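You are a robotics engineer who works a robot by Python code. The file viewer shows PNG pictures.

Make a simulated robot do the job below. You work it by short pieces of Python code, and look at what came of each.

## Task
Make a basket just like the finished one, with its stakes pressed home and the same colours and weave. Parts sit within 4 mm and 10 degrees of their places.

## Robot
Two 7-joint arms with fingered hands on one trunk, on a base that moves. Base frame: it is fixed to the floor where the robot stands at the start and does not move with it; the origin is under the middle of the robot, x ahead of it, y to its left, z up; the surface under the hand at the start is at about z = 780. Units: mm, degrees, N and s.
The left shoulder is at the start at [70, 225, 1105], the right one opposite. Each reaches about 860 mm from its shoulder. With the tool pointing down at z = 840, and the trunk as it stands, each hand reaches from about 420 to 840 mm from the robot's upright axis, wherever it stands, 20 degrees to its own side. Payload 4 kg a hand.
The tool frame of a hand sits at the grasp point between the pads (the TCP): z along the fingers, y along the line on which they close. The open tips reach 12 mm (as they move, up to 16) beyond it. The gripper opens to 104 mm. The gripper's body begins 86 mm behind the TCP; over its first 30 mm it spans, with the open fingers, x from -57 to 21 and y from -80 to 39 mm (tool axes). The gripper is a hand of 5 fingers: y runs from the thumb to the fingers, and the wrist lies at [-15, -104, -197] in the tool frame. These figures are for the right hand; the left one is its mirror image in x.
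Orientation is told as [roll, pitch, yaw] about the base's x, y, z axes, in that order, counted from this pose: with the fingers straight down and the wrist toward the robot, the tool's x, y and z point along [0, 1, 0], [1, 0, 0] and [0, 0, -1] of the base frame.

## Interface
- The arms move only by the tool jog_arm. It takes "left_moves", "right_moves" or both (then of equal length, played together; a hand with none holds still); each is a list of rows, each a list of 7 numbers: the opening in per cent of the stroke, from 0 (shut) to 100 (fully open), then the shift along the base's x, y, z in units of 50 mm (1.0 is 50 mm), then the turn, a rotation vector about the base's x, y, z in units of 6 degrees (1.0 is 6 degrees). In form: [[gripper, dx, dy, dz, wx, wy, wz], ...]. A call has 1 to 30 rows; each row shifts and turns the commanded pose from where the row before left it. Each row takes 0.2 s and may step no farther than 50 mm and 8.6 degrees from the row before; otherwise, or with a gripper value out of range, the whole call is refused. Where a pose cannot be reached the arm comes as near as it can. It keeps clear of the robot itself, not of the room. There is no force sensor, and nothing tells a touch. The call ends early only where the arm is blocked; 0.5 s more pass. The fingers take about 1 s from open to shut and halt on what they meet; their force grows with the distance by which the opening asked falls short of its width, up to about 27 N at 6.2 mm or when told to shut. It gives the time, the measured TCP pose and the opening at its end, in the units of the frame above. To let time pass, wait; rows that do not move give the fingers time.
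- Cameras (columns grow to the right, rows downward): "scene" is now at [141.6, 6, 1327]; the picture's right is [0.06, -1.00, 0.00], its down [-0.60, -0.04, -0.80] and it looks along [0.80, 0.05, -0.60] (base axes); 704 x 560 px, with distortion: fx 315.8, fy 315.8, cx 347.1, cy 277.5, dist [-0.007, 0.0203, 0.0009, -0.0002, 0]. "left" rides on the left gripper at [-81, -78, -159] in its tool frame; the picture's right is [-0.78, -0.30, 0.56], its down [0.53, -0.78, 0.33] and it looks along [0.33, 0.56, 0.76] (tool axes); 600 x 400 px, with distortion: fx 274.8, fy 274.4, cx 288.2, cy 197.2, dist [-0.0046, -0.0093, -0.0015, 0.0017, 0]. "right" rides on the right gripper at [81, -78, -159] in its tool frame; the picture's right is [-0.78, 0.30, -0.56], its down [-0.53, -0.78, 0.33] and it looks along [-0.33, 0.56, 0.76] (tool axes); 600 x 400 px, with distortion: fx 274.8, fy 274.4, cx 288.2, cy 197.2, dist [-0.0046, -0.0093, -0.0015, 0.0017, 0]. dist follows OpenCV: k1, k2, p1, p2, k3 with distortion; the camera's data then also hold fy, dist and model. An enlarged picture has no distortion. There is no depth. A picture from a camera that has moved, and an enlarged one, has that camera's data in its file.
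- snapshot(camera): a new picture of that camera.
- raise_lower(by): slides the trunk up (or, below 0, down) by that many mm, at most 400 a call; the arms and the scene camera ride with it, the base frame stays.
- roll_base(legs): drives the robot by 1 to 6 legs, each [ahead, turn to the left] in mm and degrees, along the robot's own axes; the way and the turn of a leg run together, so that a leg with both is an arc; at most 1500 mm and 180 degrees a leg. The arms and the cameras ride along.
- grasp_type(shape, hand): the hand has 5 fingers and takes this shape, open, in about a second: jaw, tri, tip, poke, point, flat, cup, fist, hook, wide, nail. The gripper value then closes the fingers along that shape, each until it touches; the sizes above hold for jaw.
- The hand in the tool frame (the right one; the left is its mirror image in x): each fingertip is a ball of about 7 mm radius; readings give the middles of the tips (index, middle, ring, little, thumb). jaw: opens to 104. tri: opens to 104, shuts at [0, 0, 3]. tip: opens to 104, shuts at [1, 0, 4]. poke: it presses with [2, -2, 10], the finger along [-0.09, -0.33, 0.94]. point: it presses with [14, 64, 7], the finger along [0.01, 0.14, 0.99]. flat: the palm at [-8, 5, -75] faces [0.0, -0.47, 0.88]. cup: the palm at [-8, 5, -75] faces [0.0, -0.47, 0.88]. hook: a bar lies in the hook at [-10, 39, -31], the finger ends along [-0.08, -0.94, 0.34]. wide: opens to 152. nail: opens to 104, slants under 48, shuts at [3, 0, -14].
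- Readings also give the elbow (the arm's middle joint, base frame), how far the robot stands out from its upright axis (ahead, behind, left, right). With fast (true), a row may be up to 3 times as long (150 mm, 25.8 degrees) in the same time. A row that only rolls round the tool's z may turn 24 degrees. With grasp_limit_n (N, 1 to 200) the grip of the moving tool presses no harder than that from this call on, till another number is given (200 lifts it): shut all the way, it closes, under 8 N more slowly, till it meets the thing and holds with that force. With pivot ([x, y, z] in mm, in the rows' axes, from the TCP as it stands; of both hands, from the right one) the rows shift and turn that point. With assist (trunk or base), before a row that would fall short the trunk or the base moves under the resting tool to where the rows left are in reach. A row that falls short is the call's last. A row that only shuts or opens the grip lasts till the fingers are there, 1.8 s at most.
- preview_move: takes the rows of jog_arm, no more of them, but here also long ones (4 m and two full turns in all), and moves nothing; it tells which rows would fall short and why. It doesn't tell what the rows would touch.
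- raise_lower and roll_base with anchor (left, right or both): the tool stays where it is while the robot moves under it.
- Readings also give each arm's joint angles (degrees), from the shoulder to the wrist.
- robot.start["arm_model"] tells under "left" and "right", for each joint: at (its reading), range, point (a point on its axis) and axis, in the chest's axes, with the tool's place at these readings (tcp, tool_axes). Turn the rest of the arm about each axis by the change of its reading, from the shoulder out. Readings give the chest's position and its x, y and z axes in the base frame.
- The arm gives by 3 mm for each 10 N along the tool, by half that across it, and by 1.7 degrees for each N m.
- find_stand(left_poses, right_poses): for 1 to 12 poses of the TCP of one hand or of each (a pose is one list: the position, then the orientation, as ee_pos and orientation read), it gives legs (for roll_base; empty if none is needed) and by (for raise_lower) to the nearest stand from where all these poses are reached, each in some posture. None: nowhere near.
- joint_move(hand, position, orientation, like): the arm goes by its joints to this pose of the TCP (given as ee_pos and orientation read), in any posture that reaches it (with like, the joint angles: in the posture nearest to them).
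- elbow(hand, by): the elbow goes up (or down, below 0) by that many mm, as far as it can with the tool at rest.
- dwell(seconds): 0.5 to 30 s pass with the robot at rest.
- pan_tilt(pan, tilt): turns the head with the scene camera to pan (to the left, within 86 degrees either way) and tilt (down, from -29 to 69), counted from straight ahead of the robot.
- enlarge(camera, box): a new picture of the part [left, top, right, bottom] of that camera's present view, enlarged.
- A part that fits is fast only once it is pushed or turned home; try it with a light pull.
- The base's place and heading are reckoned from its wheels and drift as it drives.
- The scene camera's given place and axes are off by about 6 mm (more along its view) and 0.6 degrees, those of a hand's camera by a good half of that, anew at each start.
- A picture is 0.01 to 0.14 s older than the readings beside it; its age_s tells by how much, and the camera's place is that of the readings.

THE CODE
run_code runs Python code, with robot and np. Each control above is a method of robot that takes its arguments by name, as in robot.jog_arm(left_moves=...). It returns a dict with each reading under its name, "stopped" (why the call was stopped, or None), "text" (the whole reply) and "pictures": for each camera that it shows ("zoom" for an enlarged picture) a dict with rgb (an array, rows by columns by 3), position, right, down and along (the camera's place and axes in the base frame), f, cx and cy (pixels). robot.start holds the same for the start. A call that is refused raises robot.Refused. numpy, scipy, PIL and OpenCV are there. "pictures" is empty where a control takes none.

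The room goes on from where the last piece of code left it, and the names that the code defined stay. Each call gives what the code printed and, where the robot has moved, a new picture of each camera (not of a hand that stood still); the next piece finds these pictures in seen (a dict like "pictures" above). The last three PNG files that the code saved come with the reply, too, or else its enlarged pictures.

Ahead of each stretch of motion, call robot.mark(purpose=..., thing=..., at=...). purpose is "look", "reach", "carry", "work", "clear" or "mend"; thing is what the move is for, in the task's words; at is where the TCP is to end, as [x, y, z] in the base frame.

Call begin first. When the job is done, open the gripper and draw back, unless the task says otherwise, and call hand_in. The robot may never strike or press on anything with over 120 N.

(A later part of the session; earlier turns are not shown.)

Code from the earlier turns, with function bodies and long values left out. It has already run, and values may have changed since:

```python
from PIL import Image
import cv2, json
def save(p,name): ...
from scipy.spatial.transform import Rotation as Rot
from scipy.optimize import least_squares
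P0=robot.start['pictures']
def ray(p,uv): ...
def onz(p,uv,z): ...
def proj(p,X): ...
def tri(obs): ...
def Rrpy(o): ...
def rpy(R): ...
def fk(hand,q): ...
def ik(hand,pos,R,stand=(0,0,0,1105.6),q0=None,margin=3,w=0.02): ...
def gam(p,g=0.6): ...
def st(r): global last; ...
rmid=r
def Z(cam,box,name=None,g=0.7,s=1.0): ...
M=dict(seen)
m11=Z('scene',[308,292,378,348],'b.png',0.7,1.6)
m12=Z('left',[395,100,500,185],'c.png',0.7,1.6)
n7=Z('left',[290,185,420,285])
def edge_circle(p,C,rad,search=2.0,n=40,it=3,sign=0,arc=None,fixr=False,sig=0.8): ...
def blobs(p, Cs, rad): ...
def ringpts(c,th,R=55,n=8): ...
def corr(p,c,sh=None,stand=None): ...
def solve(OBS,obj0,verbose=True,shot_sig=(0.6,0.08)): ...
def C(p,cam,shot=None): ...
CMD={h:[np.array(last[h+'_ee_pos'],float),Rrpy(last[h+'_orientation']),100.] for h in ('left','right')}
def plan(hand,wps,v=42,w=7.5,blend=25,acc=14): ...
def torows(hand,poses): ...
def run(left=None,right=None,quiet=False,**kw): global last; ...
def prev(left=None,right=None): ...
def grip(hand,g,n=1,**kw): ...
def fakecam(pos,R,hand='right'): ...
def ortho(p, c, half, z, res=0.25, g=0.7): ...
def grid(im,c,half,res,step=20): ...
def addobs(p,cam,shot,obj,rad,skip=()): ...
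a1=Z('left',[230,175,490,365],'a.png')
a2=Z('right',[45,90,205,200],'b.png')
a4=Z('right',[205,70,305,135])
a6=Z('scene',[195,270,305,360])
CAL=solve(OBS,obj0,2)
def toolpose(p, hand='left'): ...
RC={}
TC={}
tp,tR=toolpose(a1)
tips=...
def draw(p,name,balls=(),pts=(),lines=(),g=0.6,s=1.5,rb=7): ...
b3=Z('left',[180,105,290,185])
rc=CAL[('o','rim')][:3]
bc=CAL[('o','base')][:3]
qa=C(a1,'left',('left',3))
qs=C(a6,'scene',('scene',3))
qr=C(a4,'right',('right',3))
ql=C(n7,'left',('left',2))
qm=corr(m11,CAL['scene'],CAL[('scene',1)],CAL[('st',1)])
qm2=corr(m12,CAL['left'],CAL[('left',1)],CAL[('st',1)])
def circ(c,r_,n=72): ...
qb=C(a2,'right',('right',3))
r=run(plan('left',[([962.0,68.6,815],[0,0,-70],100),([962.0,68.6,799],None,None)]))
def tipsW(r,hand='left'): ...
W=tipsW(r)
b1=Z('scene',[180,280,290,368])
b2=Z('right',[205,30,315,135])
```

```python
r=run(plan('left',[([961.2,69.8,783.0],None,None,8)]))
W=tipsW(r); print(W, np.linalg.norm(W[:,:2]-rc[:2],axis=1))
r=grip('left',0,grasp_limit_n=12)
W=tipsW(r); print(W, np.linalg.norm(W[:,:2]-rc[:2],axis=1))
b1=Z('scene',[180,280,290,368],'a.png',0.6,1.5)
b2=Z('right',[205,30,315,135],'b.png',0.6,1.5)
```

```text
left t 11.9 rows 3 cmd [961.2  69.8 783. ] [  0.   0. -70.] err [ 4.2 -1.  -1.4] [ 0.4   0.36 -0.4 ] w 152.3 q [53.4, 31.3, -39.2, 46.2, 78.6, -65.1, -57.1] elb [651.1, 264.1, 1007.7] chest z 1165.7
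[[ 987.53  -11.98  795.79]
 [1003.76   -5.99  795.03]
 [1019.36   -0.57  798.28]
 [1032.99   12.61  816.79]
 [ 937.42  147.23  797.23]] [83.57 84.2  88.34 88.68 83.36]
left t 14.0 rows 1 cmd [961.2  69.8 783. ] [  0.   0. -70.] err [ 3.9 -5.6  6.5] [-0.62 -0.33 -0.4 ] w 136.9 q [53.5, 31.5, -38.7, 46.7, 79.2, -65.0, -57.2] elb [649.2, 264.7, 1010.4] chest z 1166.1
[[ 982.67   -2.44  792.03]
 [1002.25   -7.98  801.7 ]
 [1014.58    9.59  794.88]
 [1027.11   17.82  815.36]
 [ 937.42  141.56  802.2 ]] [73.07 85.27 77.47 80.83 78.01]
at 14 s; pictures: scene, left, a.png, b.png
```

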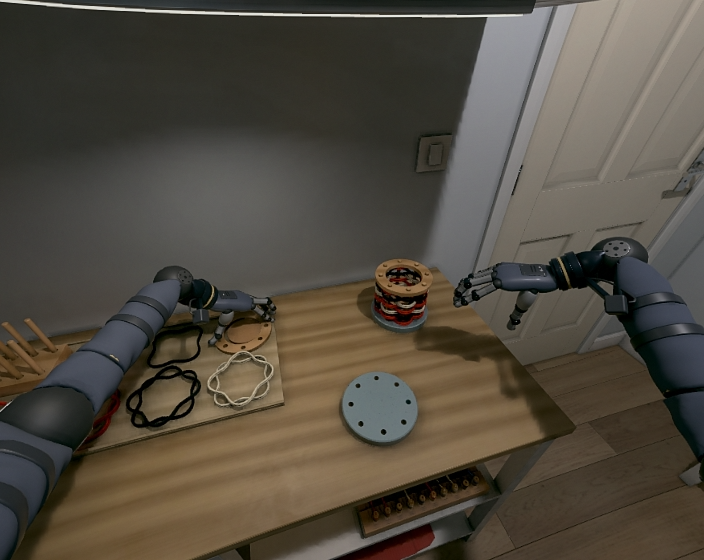

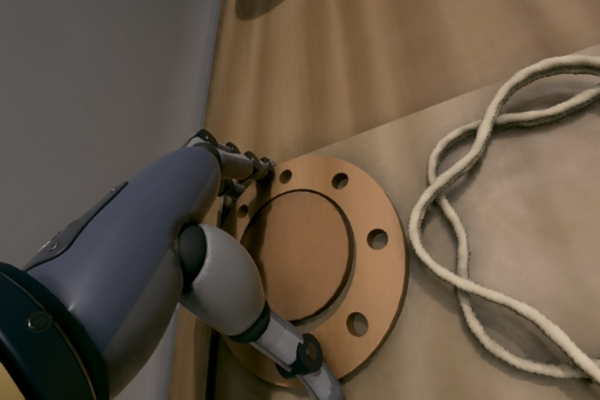

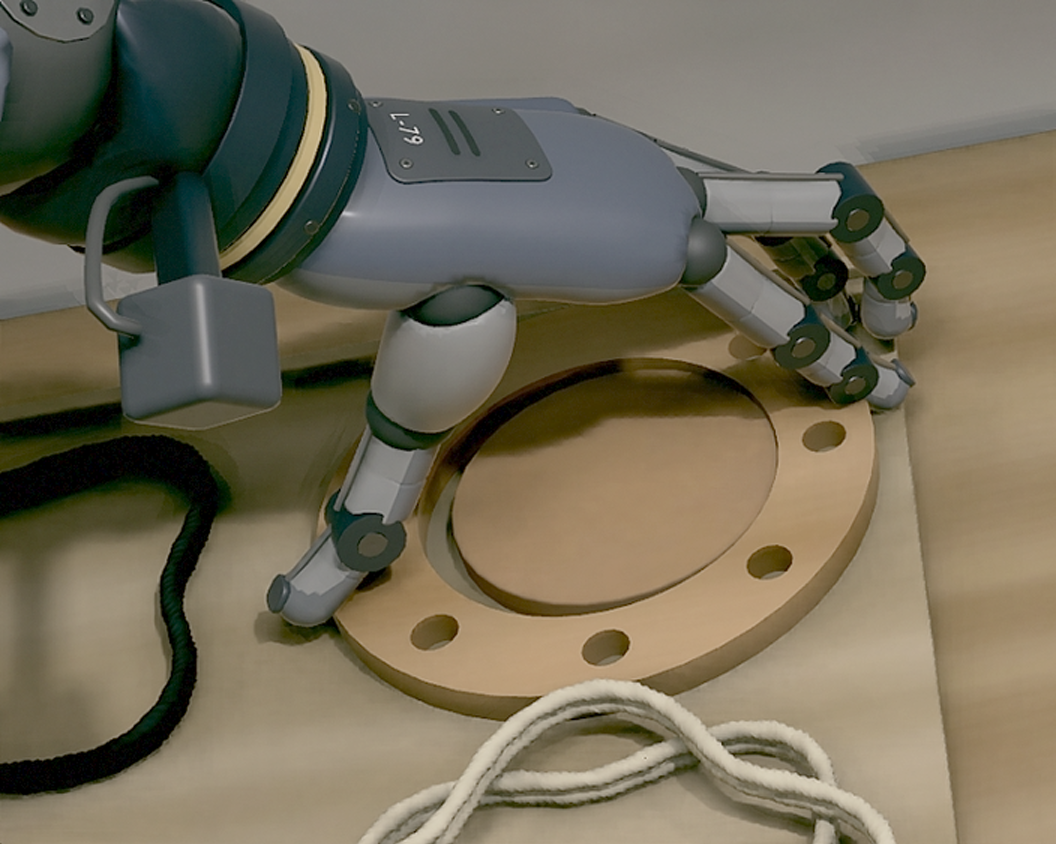

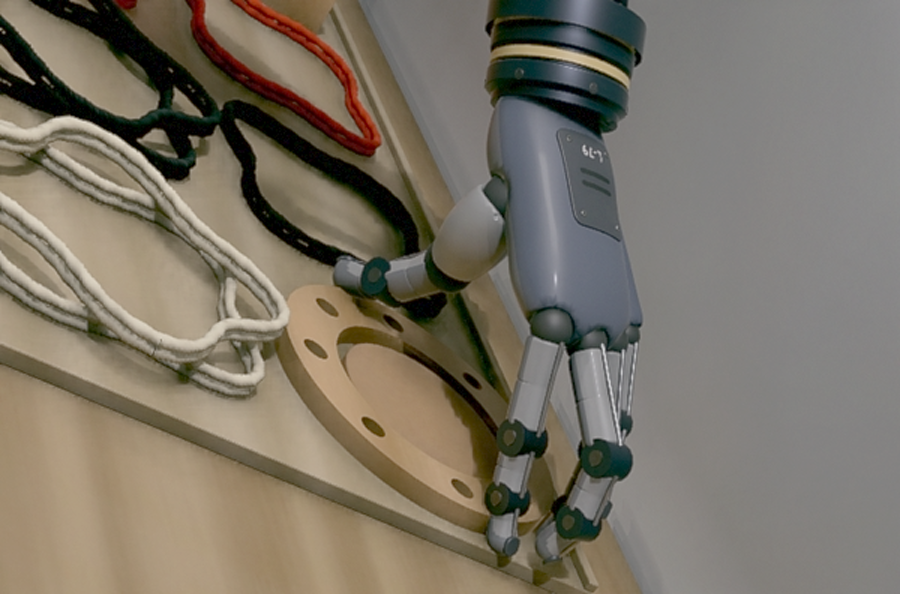

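```python
robot.mark(purpose='carry',thing='rim',at=[961,70,812])
r=run(plan('left',[([961.2,69.8,812.0],None,None,7)]))
W=tipsW(r); print(W, r['left_fingertips'])
b1=Z('scene',[180,280,290,368],'a.png',0.6,1.5)
b2=Z('right',[205,30,315,135],'b.png',0.6,1.5)
```

```text
left t 15.5 rows 5 cmd [961.2  69.8 812. ] [  0.   0. -70.] err [ 2.2 -3.1  0. ] [-0.07  0.19 -0.4 ] w 120.3 q [54.2, 33.2, -38.8, 50.8, 78.2, -67.5, -53.3] elb [653.9, 275.4, 1011.5] chest z 1166.1
[[ 973.39   19.2   806.82]
 [ 997.74    1.01  815.56]
 [1008.69   19.99  811.91]
 [1022.71   27.31  830.55]
 [ 940.98  130.9   815.  ]] [[-6.5, 48.1, 5.2], [10.3, 73.4, -3.6], [27.0, 59.2, 0.0], [42.6, 57.0, -18.7], [0.4, -68.0, -3.0]]
at 17 s; pictures: scene, left, a.png, b.png
```

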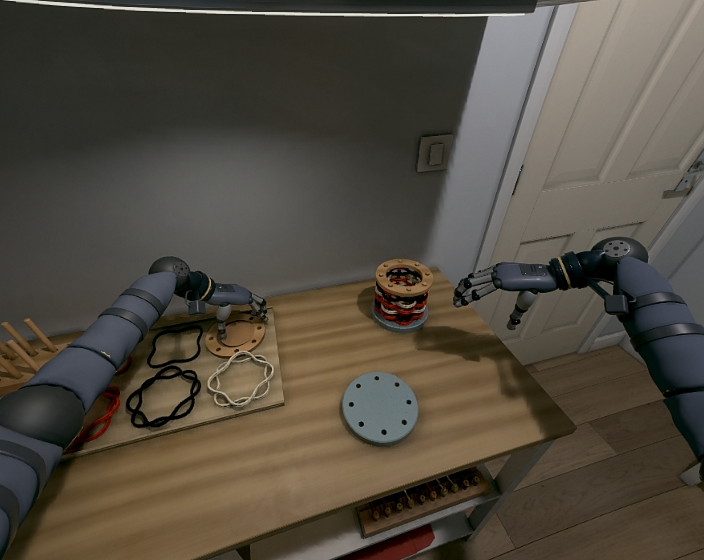

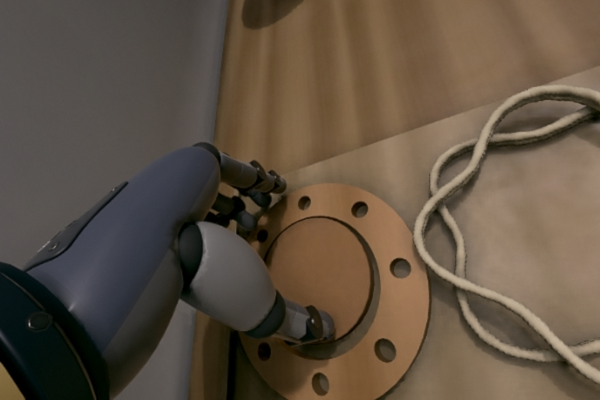

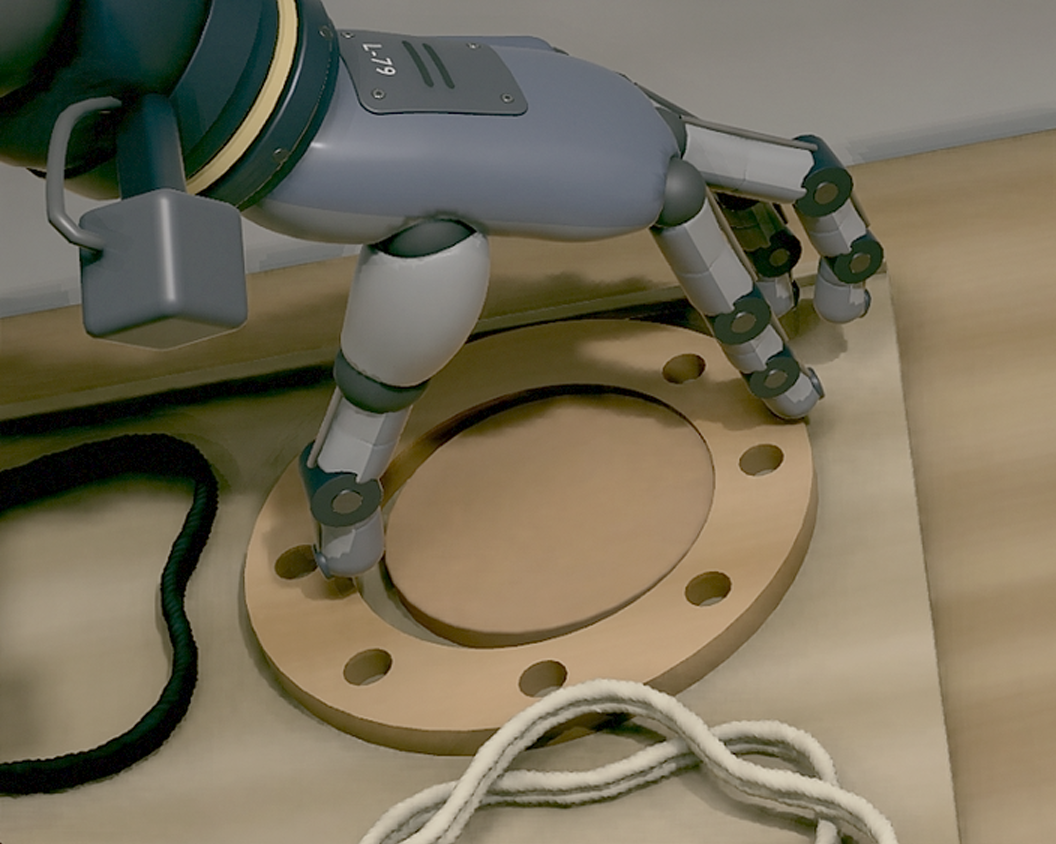

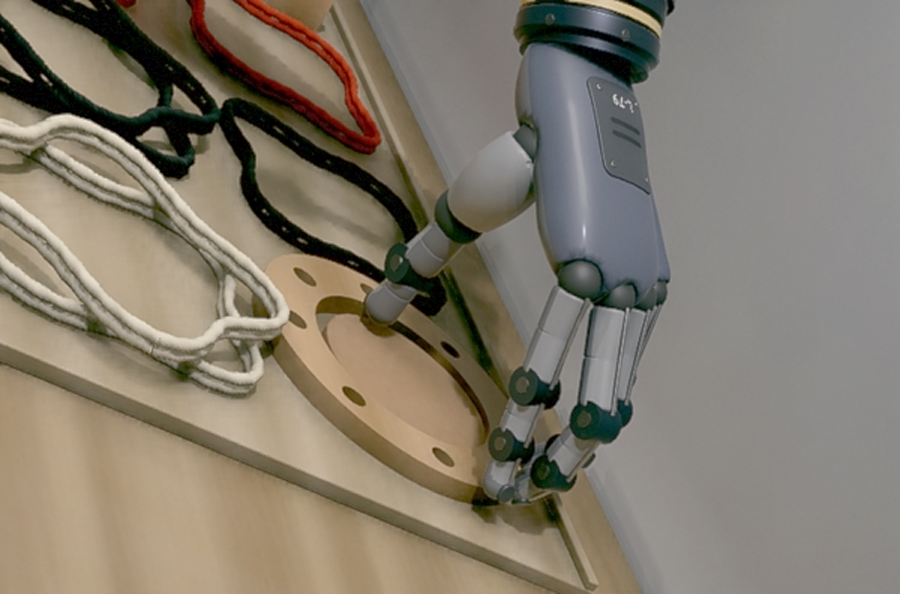

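```python
robot.mark(purpose='mend',thing='rim',at=[950,90,850])
CMD['left'][2]=80
r=run([(CMD['left'][0]+[0,0,3],CMD['left'][1],80)],grasp_limit_n=200,quiet=True)
r=run(plan('left',[([950,90,850],None,80)]))
r=robot.grasp_type(shape='tri',hand='left'); last=r; CMD['left'][2]=100; print(r['left_fingertips'],r['left_width'],r['left_ee_pos'],r['left_orientation'])
c1=Z('left',[230,150,500,400],'a.png',0.7,1.5)
c2=Z('scene',[170,265,290,361],'b.png',0.6,1.5)
c3=Z('right',[205,10,335,135],'c.png',0.6,1.5)
```

```text
left t 19.0 rows 4 cmd [950.  90. 850.] [  0.   0. -70.] err [ 3.2 -1.7 -1.8] [-0.07  0.19 -0.4 ] w 122.9 q [54.0, 39.2, -39.3, 59.6, 80.6, -70.4, -48.6] elb [643.8, 307.7, 1023.9] chest z 1167.6
[[-8.4, 54.8, 4.4], [8.9, 59.0, 4.1], [26.5, -7.5, -52.4], [37.2, -7.5, -55.8], [0.1, -60.4, 1.4]] 97.1 [953.4, 88.2, 848.3] [-0.2, 0.0, -70.4]
at 20 s; pictures: scene, left, a.png, b.png, c.png
```

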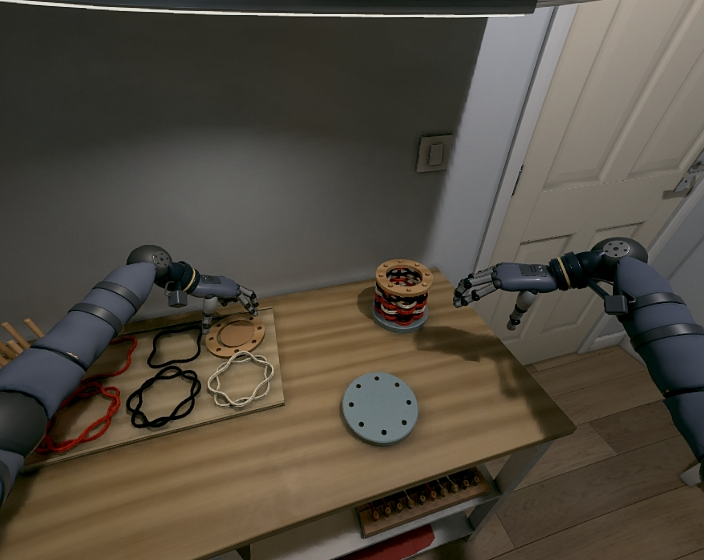

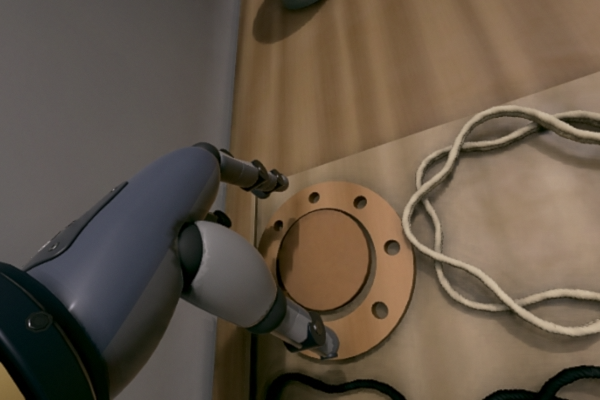

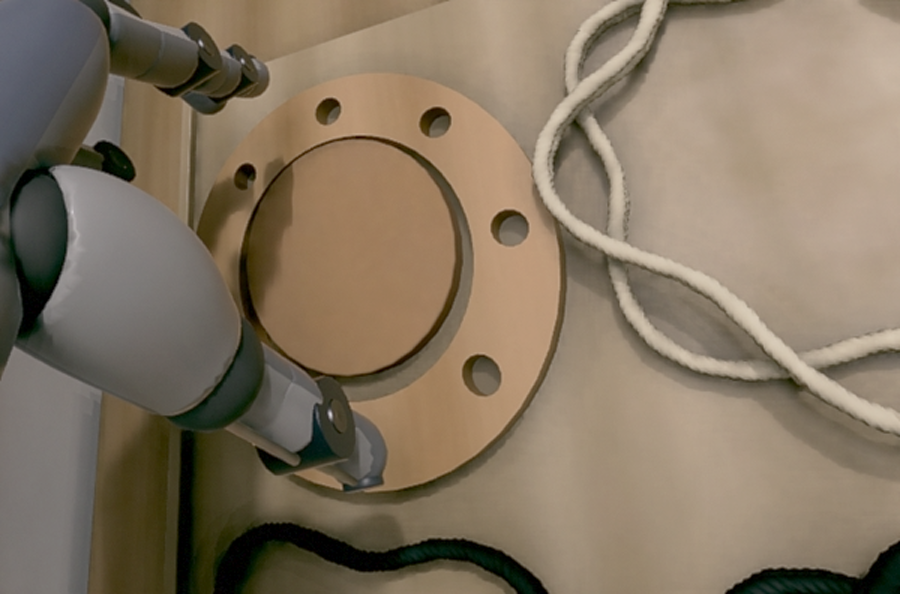

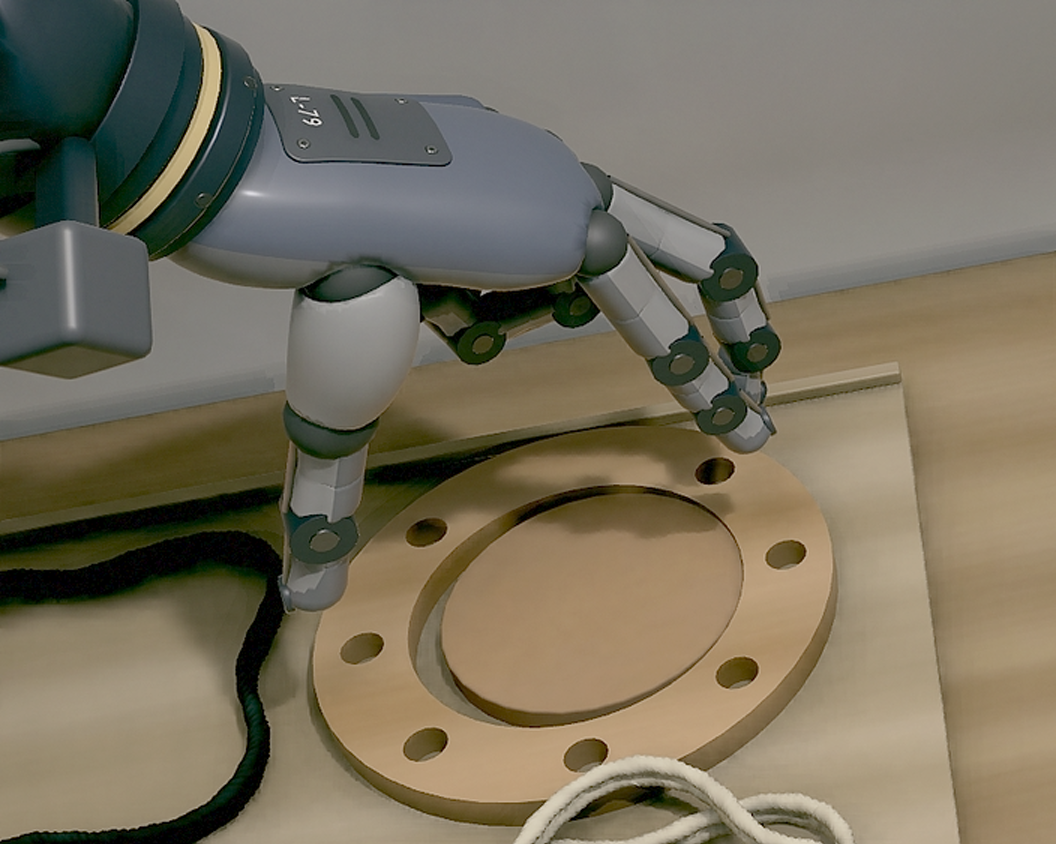

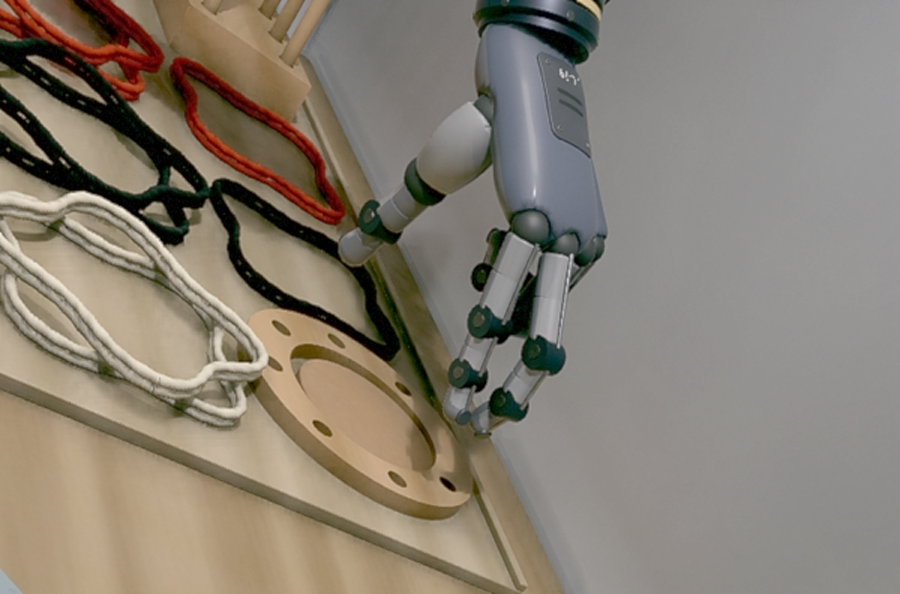

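```python
CMD['left'][0]=CMD['left'][0]+[3.0,-2.3,-1.5]; CMD['left'][1]=Rrpy([-0.1,0.0,-70.3])
def fitholes(q,c0,th0,rad,skip=(),R=58.0,z=None):
    Cs=ringpts(c0,th0,R); o,b=blobs(q,Cs,rad); o=[x for x in o if x[0] not in skip]
    X=np.array([onz(q,x[1],c0[2]) for x in o]); k=np.array([x[0] for x in o])
    f=lambda v:(ringpts([v[0],v[1],c0[2]],v[2],R)[k]-X)[:,:2].ravel()
    s=least_squares(f,[c0[0],c0[1],th0],loss='soft_l1',f_scale=0.2); return s.x,len(o),np.abs(s.fun).max().round(2)
q1=C(c1,'left'); q2=C(c2,'scene',('scene',3))
for q in (q1,q2):
    v=fitholes(q,[954,88,799.9],0,5.7,(0,)); print(v, edge_circle(q,[v[0][0]+1,v[0][1]-4,797.9],41.8,1.5,fixr=True))
c=[915,100];half=(125,130)
Image.fromarray(grid(ortho(q1,c,half,800,0.25),c,half,0.25)).save('a.png')
```

```text
(array([957.51,  89.47,   2.26]), 4, np.float64(0.08)) (array([959.39,  85.51, 797.9 ]), 41.8, np.float64(0.11051444055346593))
(array([956.88,  88.57,   2.32]), 7, np.float64(0.11)) (array([958.53,  84.4 , 797.9 ]), 41.8, np.float64(0.1527275326207551))
at 20 s; pictures: a.png
```

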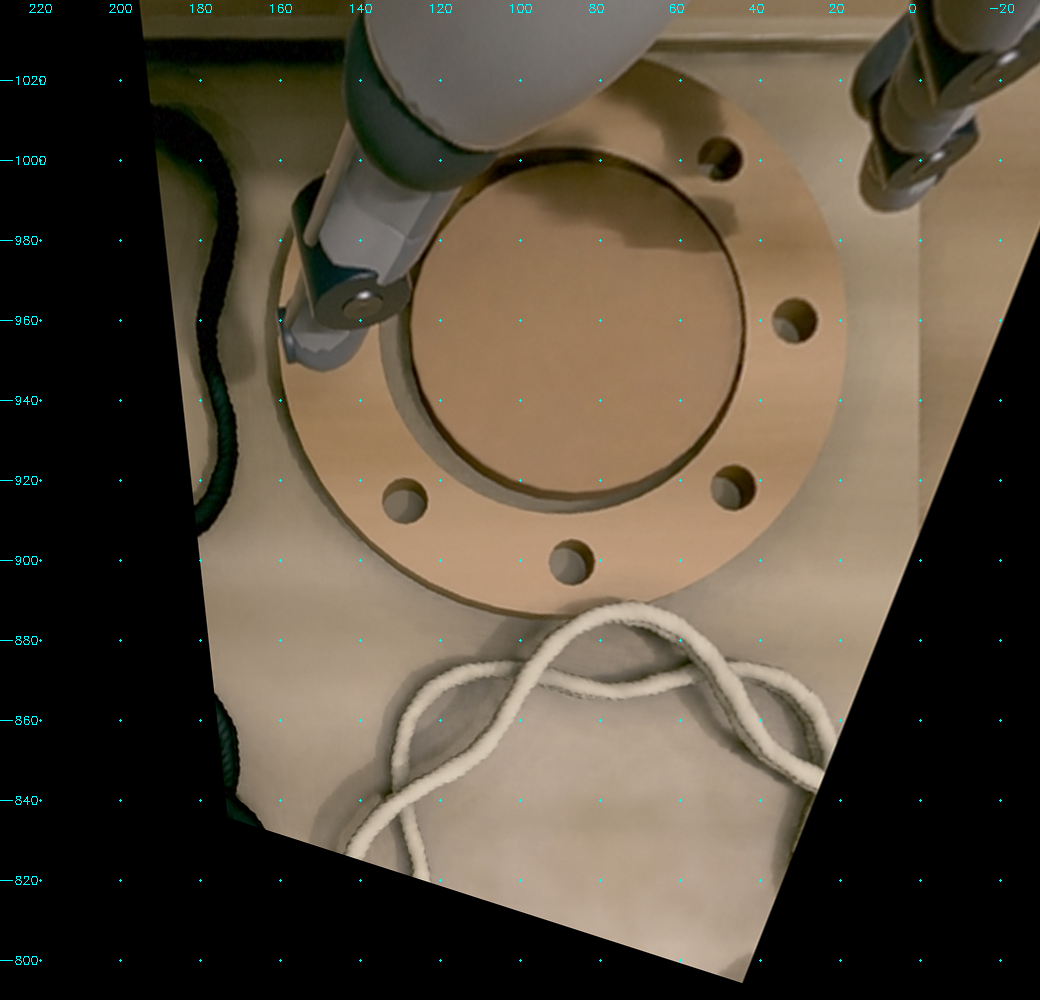

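```python
rc=np.array([957.1,88.8,799.9]); dc=np.array([958.8,84.7,797.9])
robot.mark(purpose='reach',thing='rim',at=[913,133,804])
r=run(plan('left',[([913,133,826],[0,-10.5,-45],30),([913,133,815],None,30,10)])+[(np.array([913,133,815.]),Rrpy([0,-10.5,-45]),30)])
W=tipsW(r); print(r['left_fingertips'],W, np.linalg.norm(W[:,:2]-rc[:2],axis=1))
c1=Z('left',[215,170,395,320]); draw(C(c1,'left'),'a.png',W[[0,1,4]])
c2=Z('scene',[170,280,270,360]); draw(C(c2,'scene',('scene',3)),'b.png',W[[0,1,4]])
c3=Z('right',[195,30,295,110]); draw(C(c3,'right',('right',3)),'c.png',W[[0,1,4]])
```

```text
left t 22.3 rows 9 cmd [913. 133. 815.] [  0.  -10.5 -45. ] err [-1.4 -1.2  0.8] [ 0.14  0.14 -0.  ] w 30.3 q [28.3, 53.9, -31.1, 87.3, 69.8, -44.6, -15.1] elb [562.1, 404.3, 996.2] chest z 1167.6
[[-8.9, 23.0, 4.1], [8.4, 23.1, 3.1], [25.2, -6.7, -55.5], [36.6, -9.3, -62.3], [0.0, -23.2, 3.5]] [[921.83 108.99 815.88]
 [934.   121.28 816.88]
 [917.74 161.3  869.21]
 [923.13 172.03 875.43]
 [895.9  147.5  808.21]] [40.64 39.85 82.49 89.89 84.8 ]
at 22 s; pictures: scene, left, a.png, b.png, c.png
```

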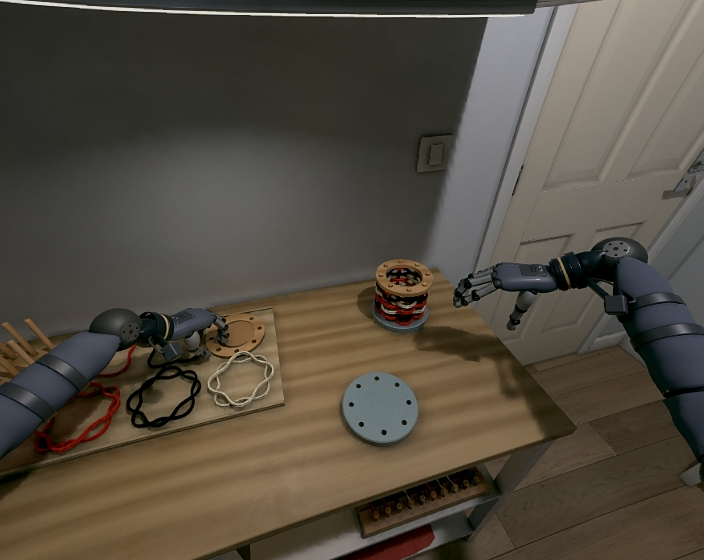

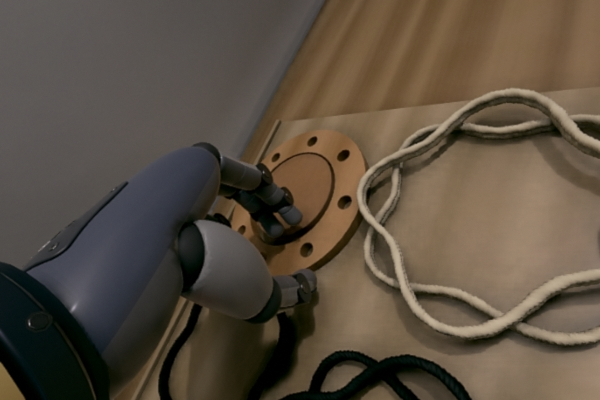

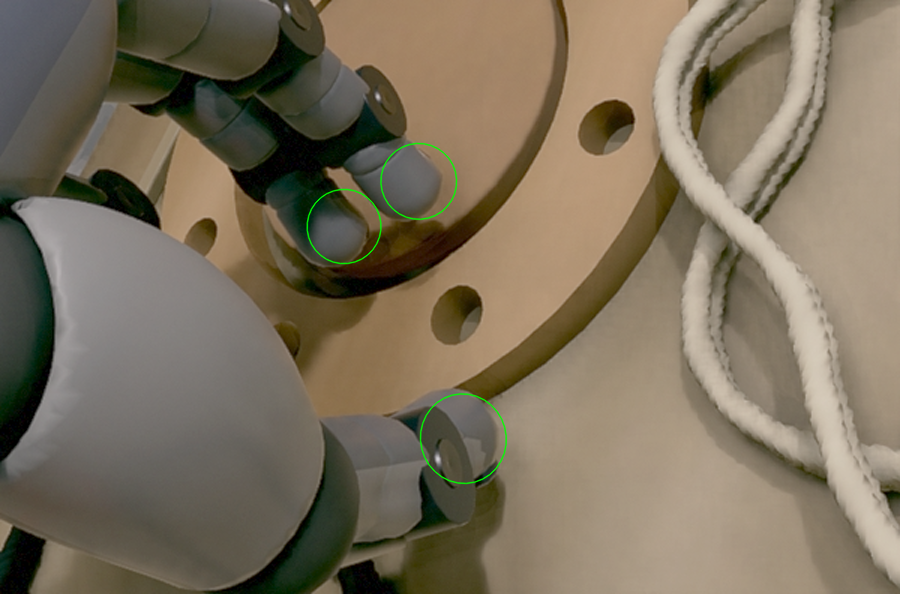

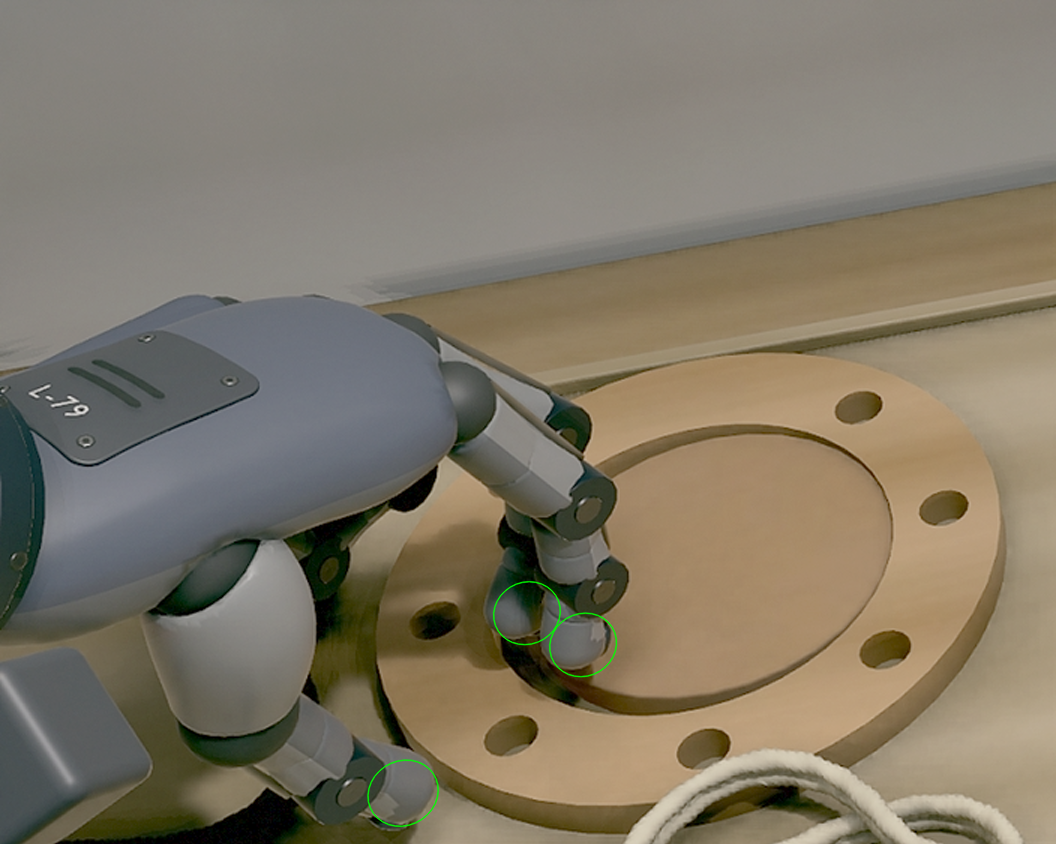

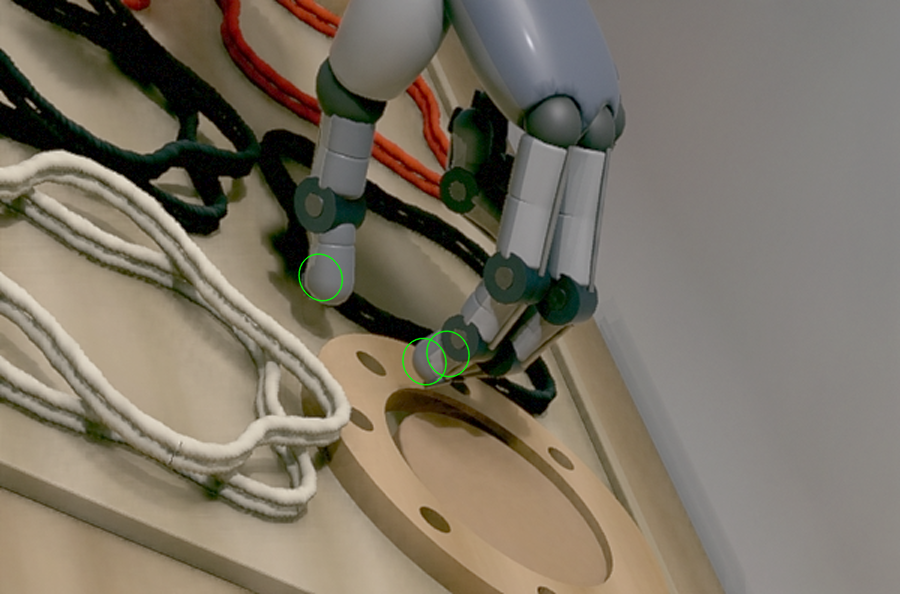

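```python
r=run(plan('left',[([913.3,133.0,803.0],[0,-8.5,-45],30,6)]))
W=tipsW(r); print(W[[0,1,4]], np.linalg.norm(W[:,:2]-rc[:2],axis=1))
r=run([(CMD['left'][0]+[1.5,-1.5,0],CMD['left'][1],0),(CMD['left'][0]+[2,-2,0],CMD['left'][1],0),(CMD['left'][0]+[2,-2,0],CMD['left'][1],0)],grasp_limit_n=12)
W=tipsW(r); print(r['left_fingertips'],W[[0,1,4]], np.linalg.norm(W[:,:2]-rc[:2],axis=1))
c1=Z('left',[215,170,395,320]); draw(C(c1,'left'),'a.png',W[[0,1,4]])
c2=Z('scene',[170,280,270,360]); draw(C(c2,'scene',('scene',3)),'b.png',W[[0,1,4]])
c3=Z('right',[195,30,295,110]); draw(C(c3,'right',('right',3)),'c.png',W[[0,1,4]])
```

```text
left t 23.2 rows 3 cmd [913.3 133.  803. ] [  0.   -8.5 -45. ] err [ 1.6 -1.6  1.7] [0.07 0.07 0.  ] w 30.5 q [29.5, 52.5, -32.2, 85.2, 68.9, -45.8, -15.5] elb [566.5, 395.6, 996.8] chest z 1167.6
[[925.12 108.59 804.  ]
 [937.32 120.86 805.01]
 [899.03 147.27 797.85]] [37.61 37.67 78.93 84.57 82.4 ]
left t 24.3 rows 3 cmd [915.3 131.  803. ] [  0.   -8.5 -45. ] err [ 0.6 -0.2  1.1] [0.07 0.07 0.  ] w 14.9 q [29.8, 52.2, -32.3, 84.8, 68.8, -45.8, -15.6] elb [567.3, 393.3, 994.7] chest z 1167.6
[[-9.7, 16.5, 3.4], [8.9, 15.2, 4.4], [25.2, -6.7, -55.5], [36.2, -7.5, -61.0], [-0.1, -16.2, 3.3]] [[920.93 112.05 803.15]
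 [933.28 126.01 801.97]
 [904.84 141.72 798.47]] [42.99 44.18 77.95 83.67 74.38]
at 24 s; pictures: scene, left, a.png, b.png, c.png
```

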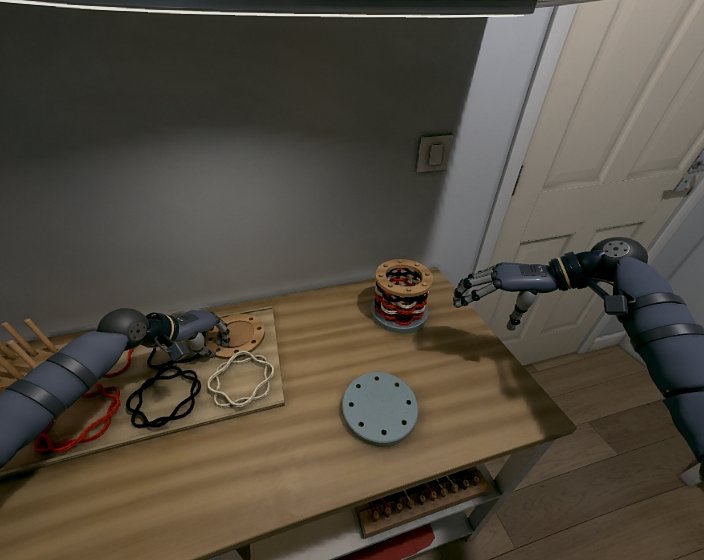

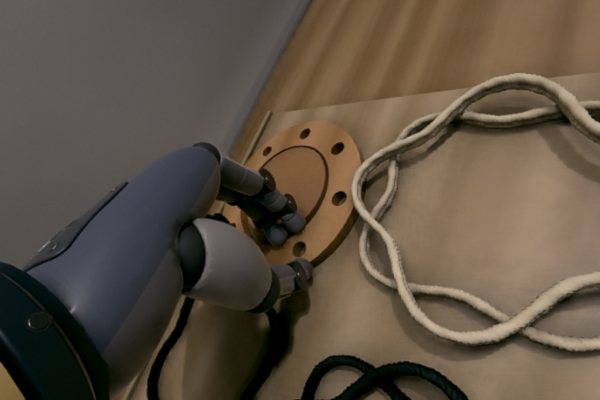

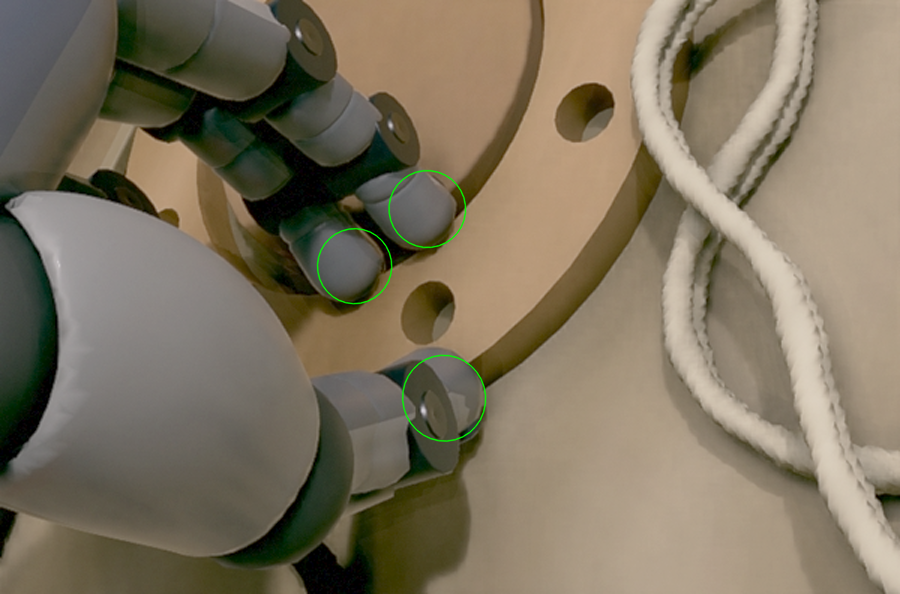

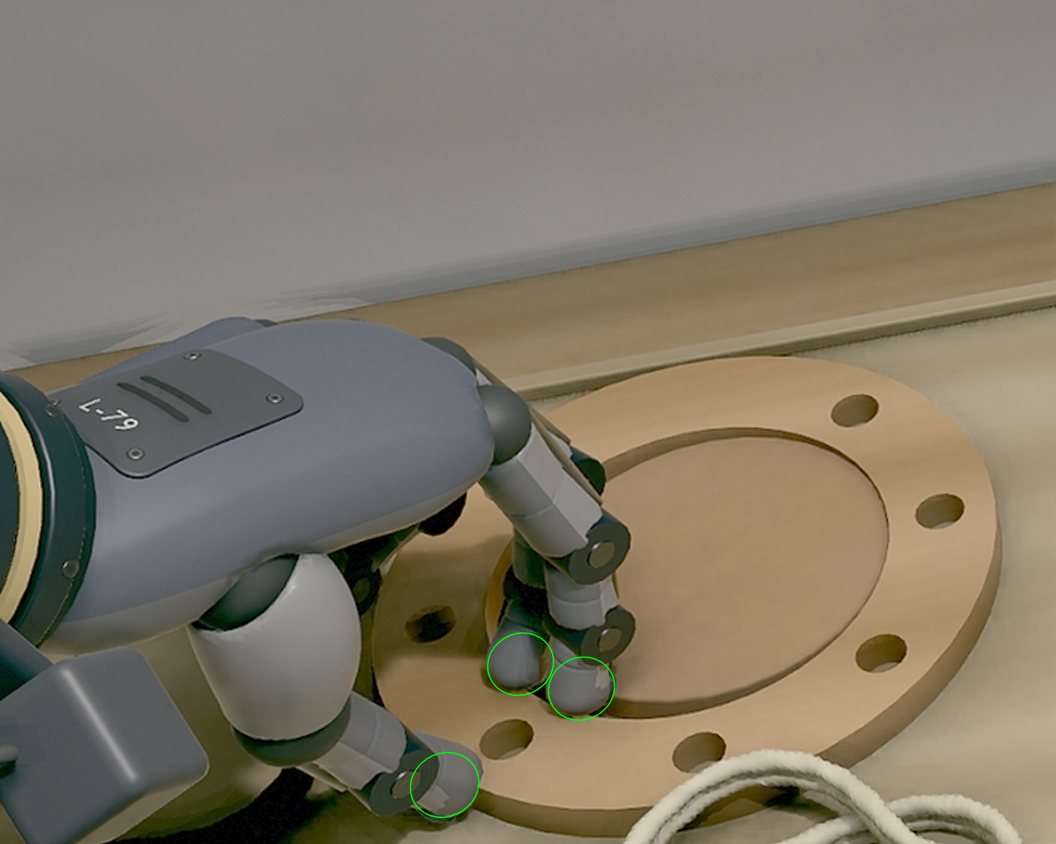

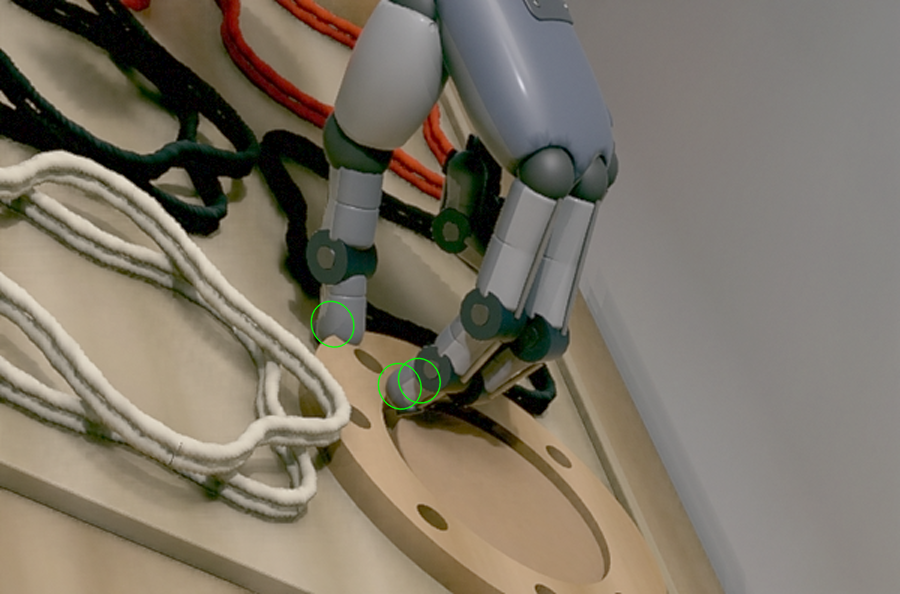

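```python
def about(pose,piv,rv,shift=(0,0,0)):
    Q=Rot.from_rotvec(np.radians(rv)).as_matrix(); return np.array(piv)+Q@(pose[0]-np.array(piv))+shift, Q@pose[1]
F=[1006,39.6,790]; ax=np.array([0.7071,0.7071,0])
p1,R1=about(CMD['left'],F,ax*0.7,(3.5,-1,0)); p2,R2=about(CMD['left'],F,ax*6,(4,-1,0))
print(p2,rpy(R2))
robot.mark(purpose='carry',thing='rim',at=p2.tolist())
r=run(plan('left',[(p1,R1,None,4),(p2,R2,None,5)],blend=1))
W=tipsW(r); print(r['left_fingertips'],W[[0,1,4]])
c1=Z('left',[215,110,415,320],'a.png',0.6,1.5)
c2=Z('scene',[170,280,270,360],'b.png',0.6,1.5)
c3=Z('right',[195,50,305,135],'c.png',0.6,1.5)
```

```text
[920.76 128.54 816.39] [ -0.   -2.5 -45. ]
left t 25.6 rows 4 cmd [920.76 128.54 816.39] [ -0.   -2.5 -45. ] err [ 0.44 -1.34  0.71] [-0.07 -0.21 -0.1 ] w 2.4 q [36.4, 50.4, -34.9, 82.6, 66.6, -54.8, -13.1] elb [586.4, 380.6, 997.9] chest z 1167.6
[[-8.1, 7.5, 3.3], [8.3, 8.5, 4.2], [25.2, -8.9, -55.5], [36.2, -7.5, -62.2], [0.0, -6.5, 1.7]] [[920.86 116.07 814.14]
 [933.22 126.91 813.32]
 [916.68 131.74 815.1 ]]
at 26 s; pictures: scene, left, a.png, b.png, c.png
```

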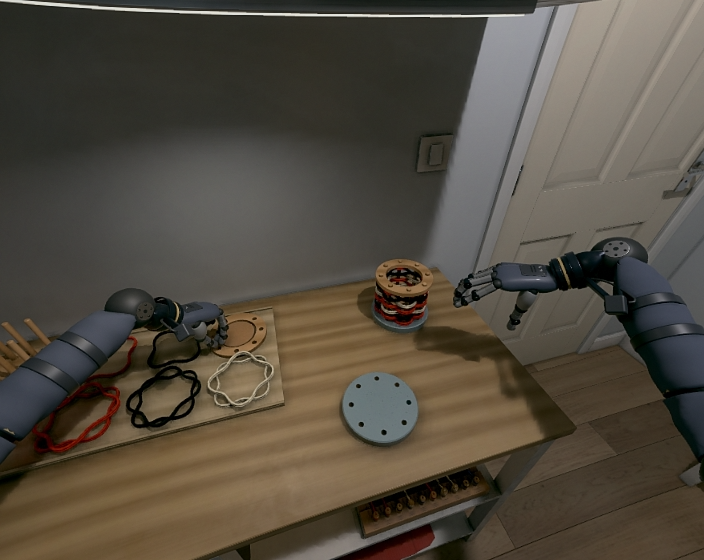

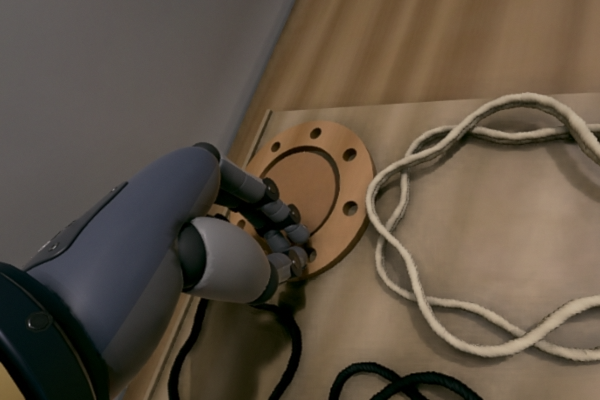

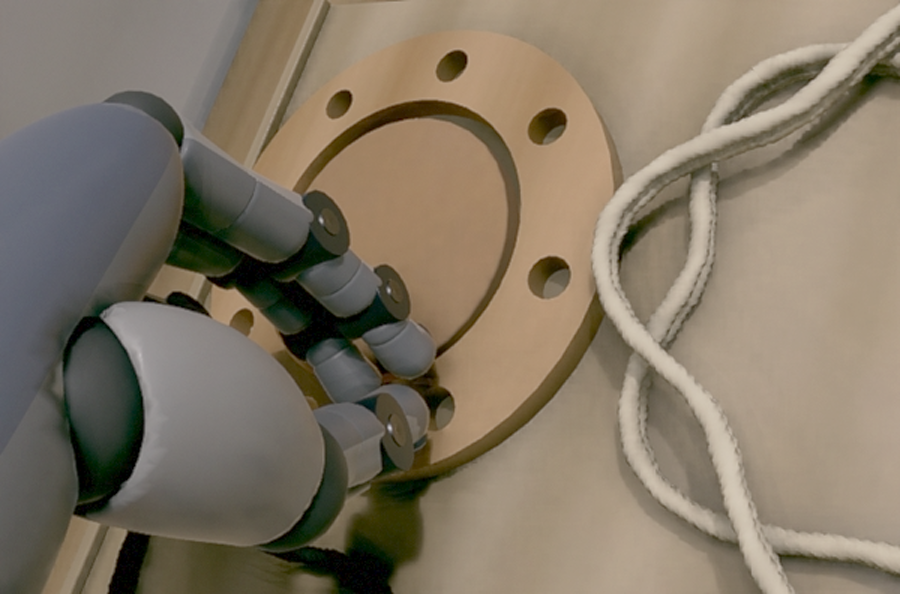

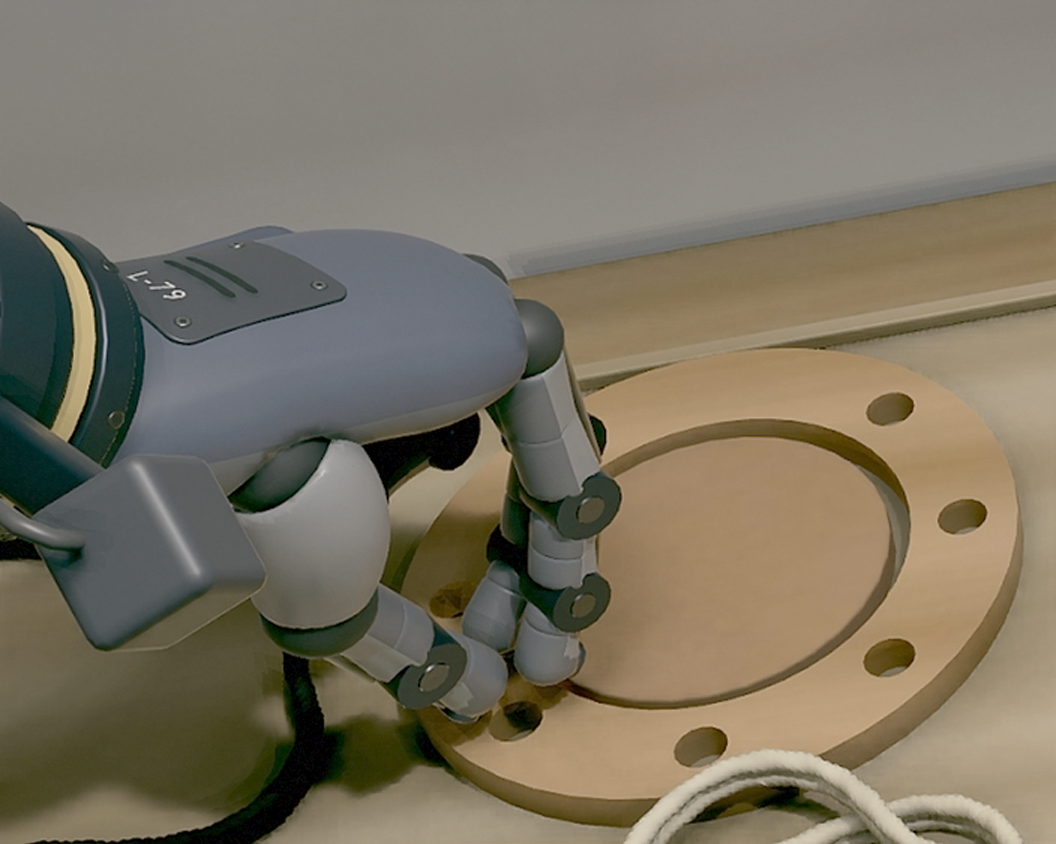

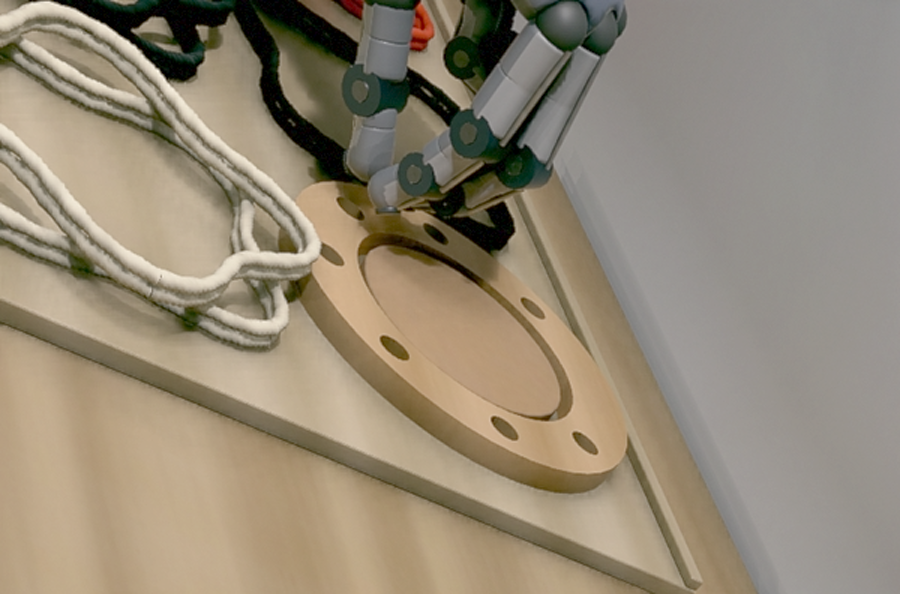

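```python
W=tipsW(last)
c1=Z('left',[255,200,355,280]); i1=draw(C(c1,'left'),None,W[[0,1,4]],pts=W[[0,1,4]],s=1.6)
c2=Z('scene',[190,315,240,355]); i2=draw(C(c2,'scene',('scene',3)),'b.png',W[[0,1,4]],pts=W[[0,1,4]],s=1.3)
c3=Z('right',[222,55,272,88]); i3=draw(C(c3,'right',('right',3)),'c.png',W[[0,1,4]],pts=W[[0,1,4]],s=1.6)
Image.fromarray(i1).save('a.png')
c4=Z('scene',[195,295,285,367]); q2=C(c4,'scene',('scene',3)); v=fitholes(q2,[959,82,799.9],0,5.7,(0,)); print(v, edge_circle(q2,[v[0][0],v[0][1]+2,797.9],41.8,2.5,fixr=True))
```

```text
(array([957.45,  84.32,  -2.36]), 4, np.float64(0.11)) (array([957.53,  85.4 , 797.9 ]), 41.8, np.float64(0.13140941277867668))
at 26 s; pictures: b.png, c.png, a.png
```

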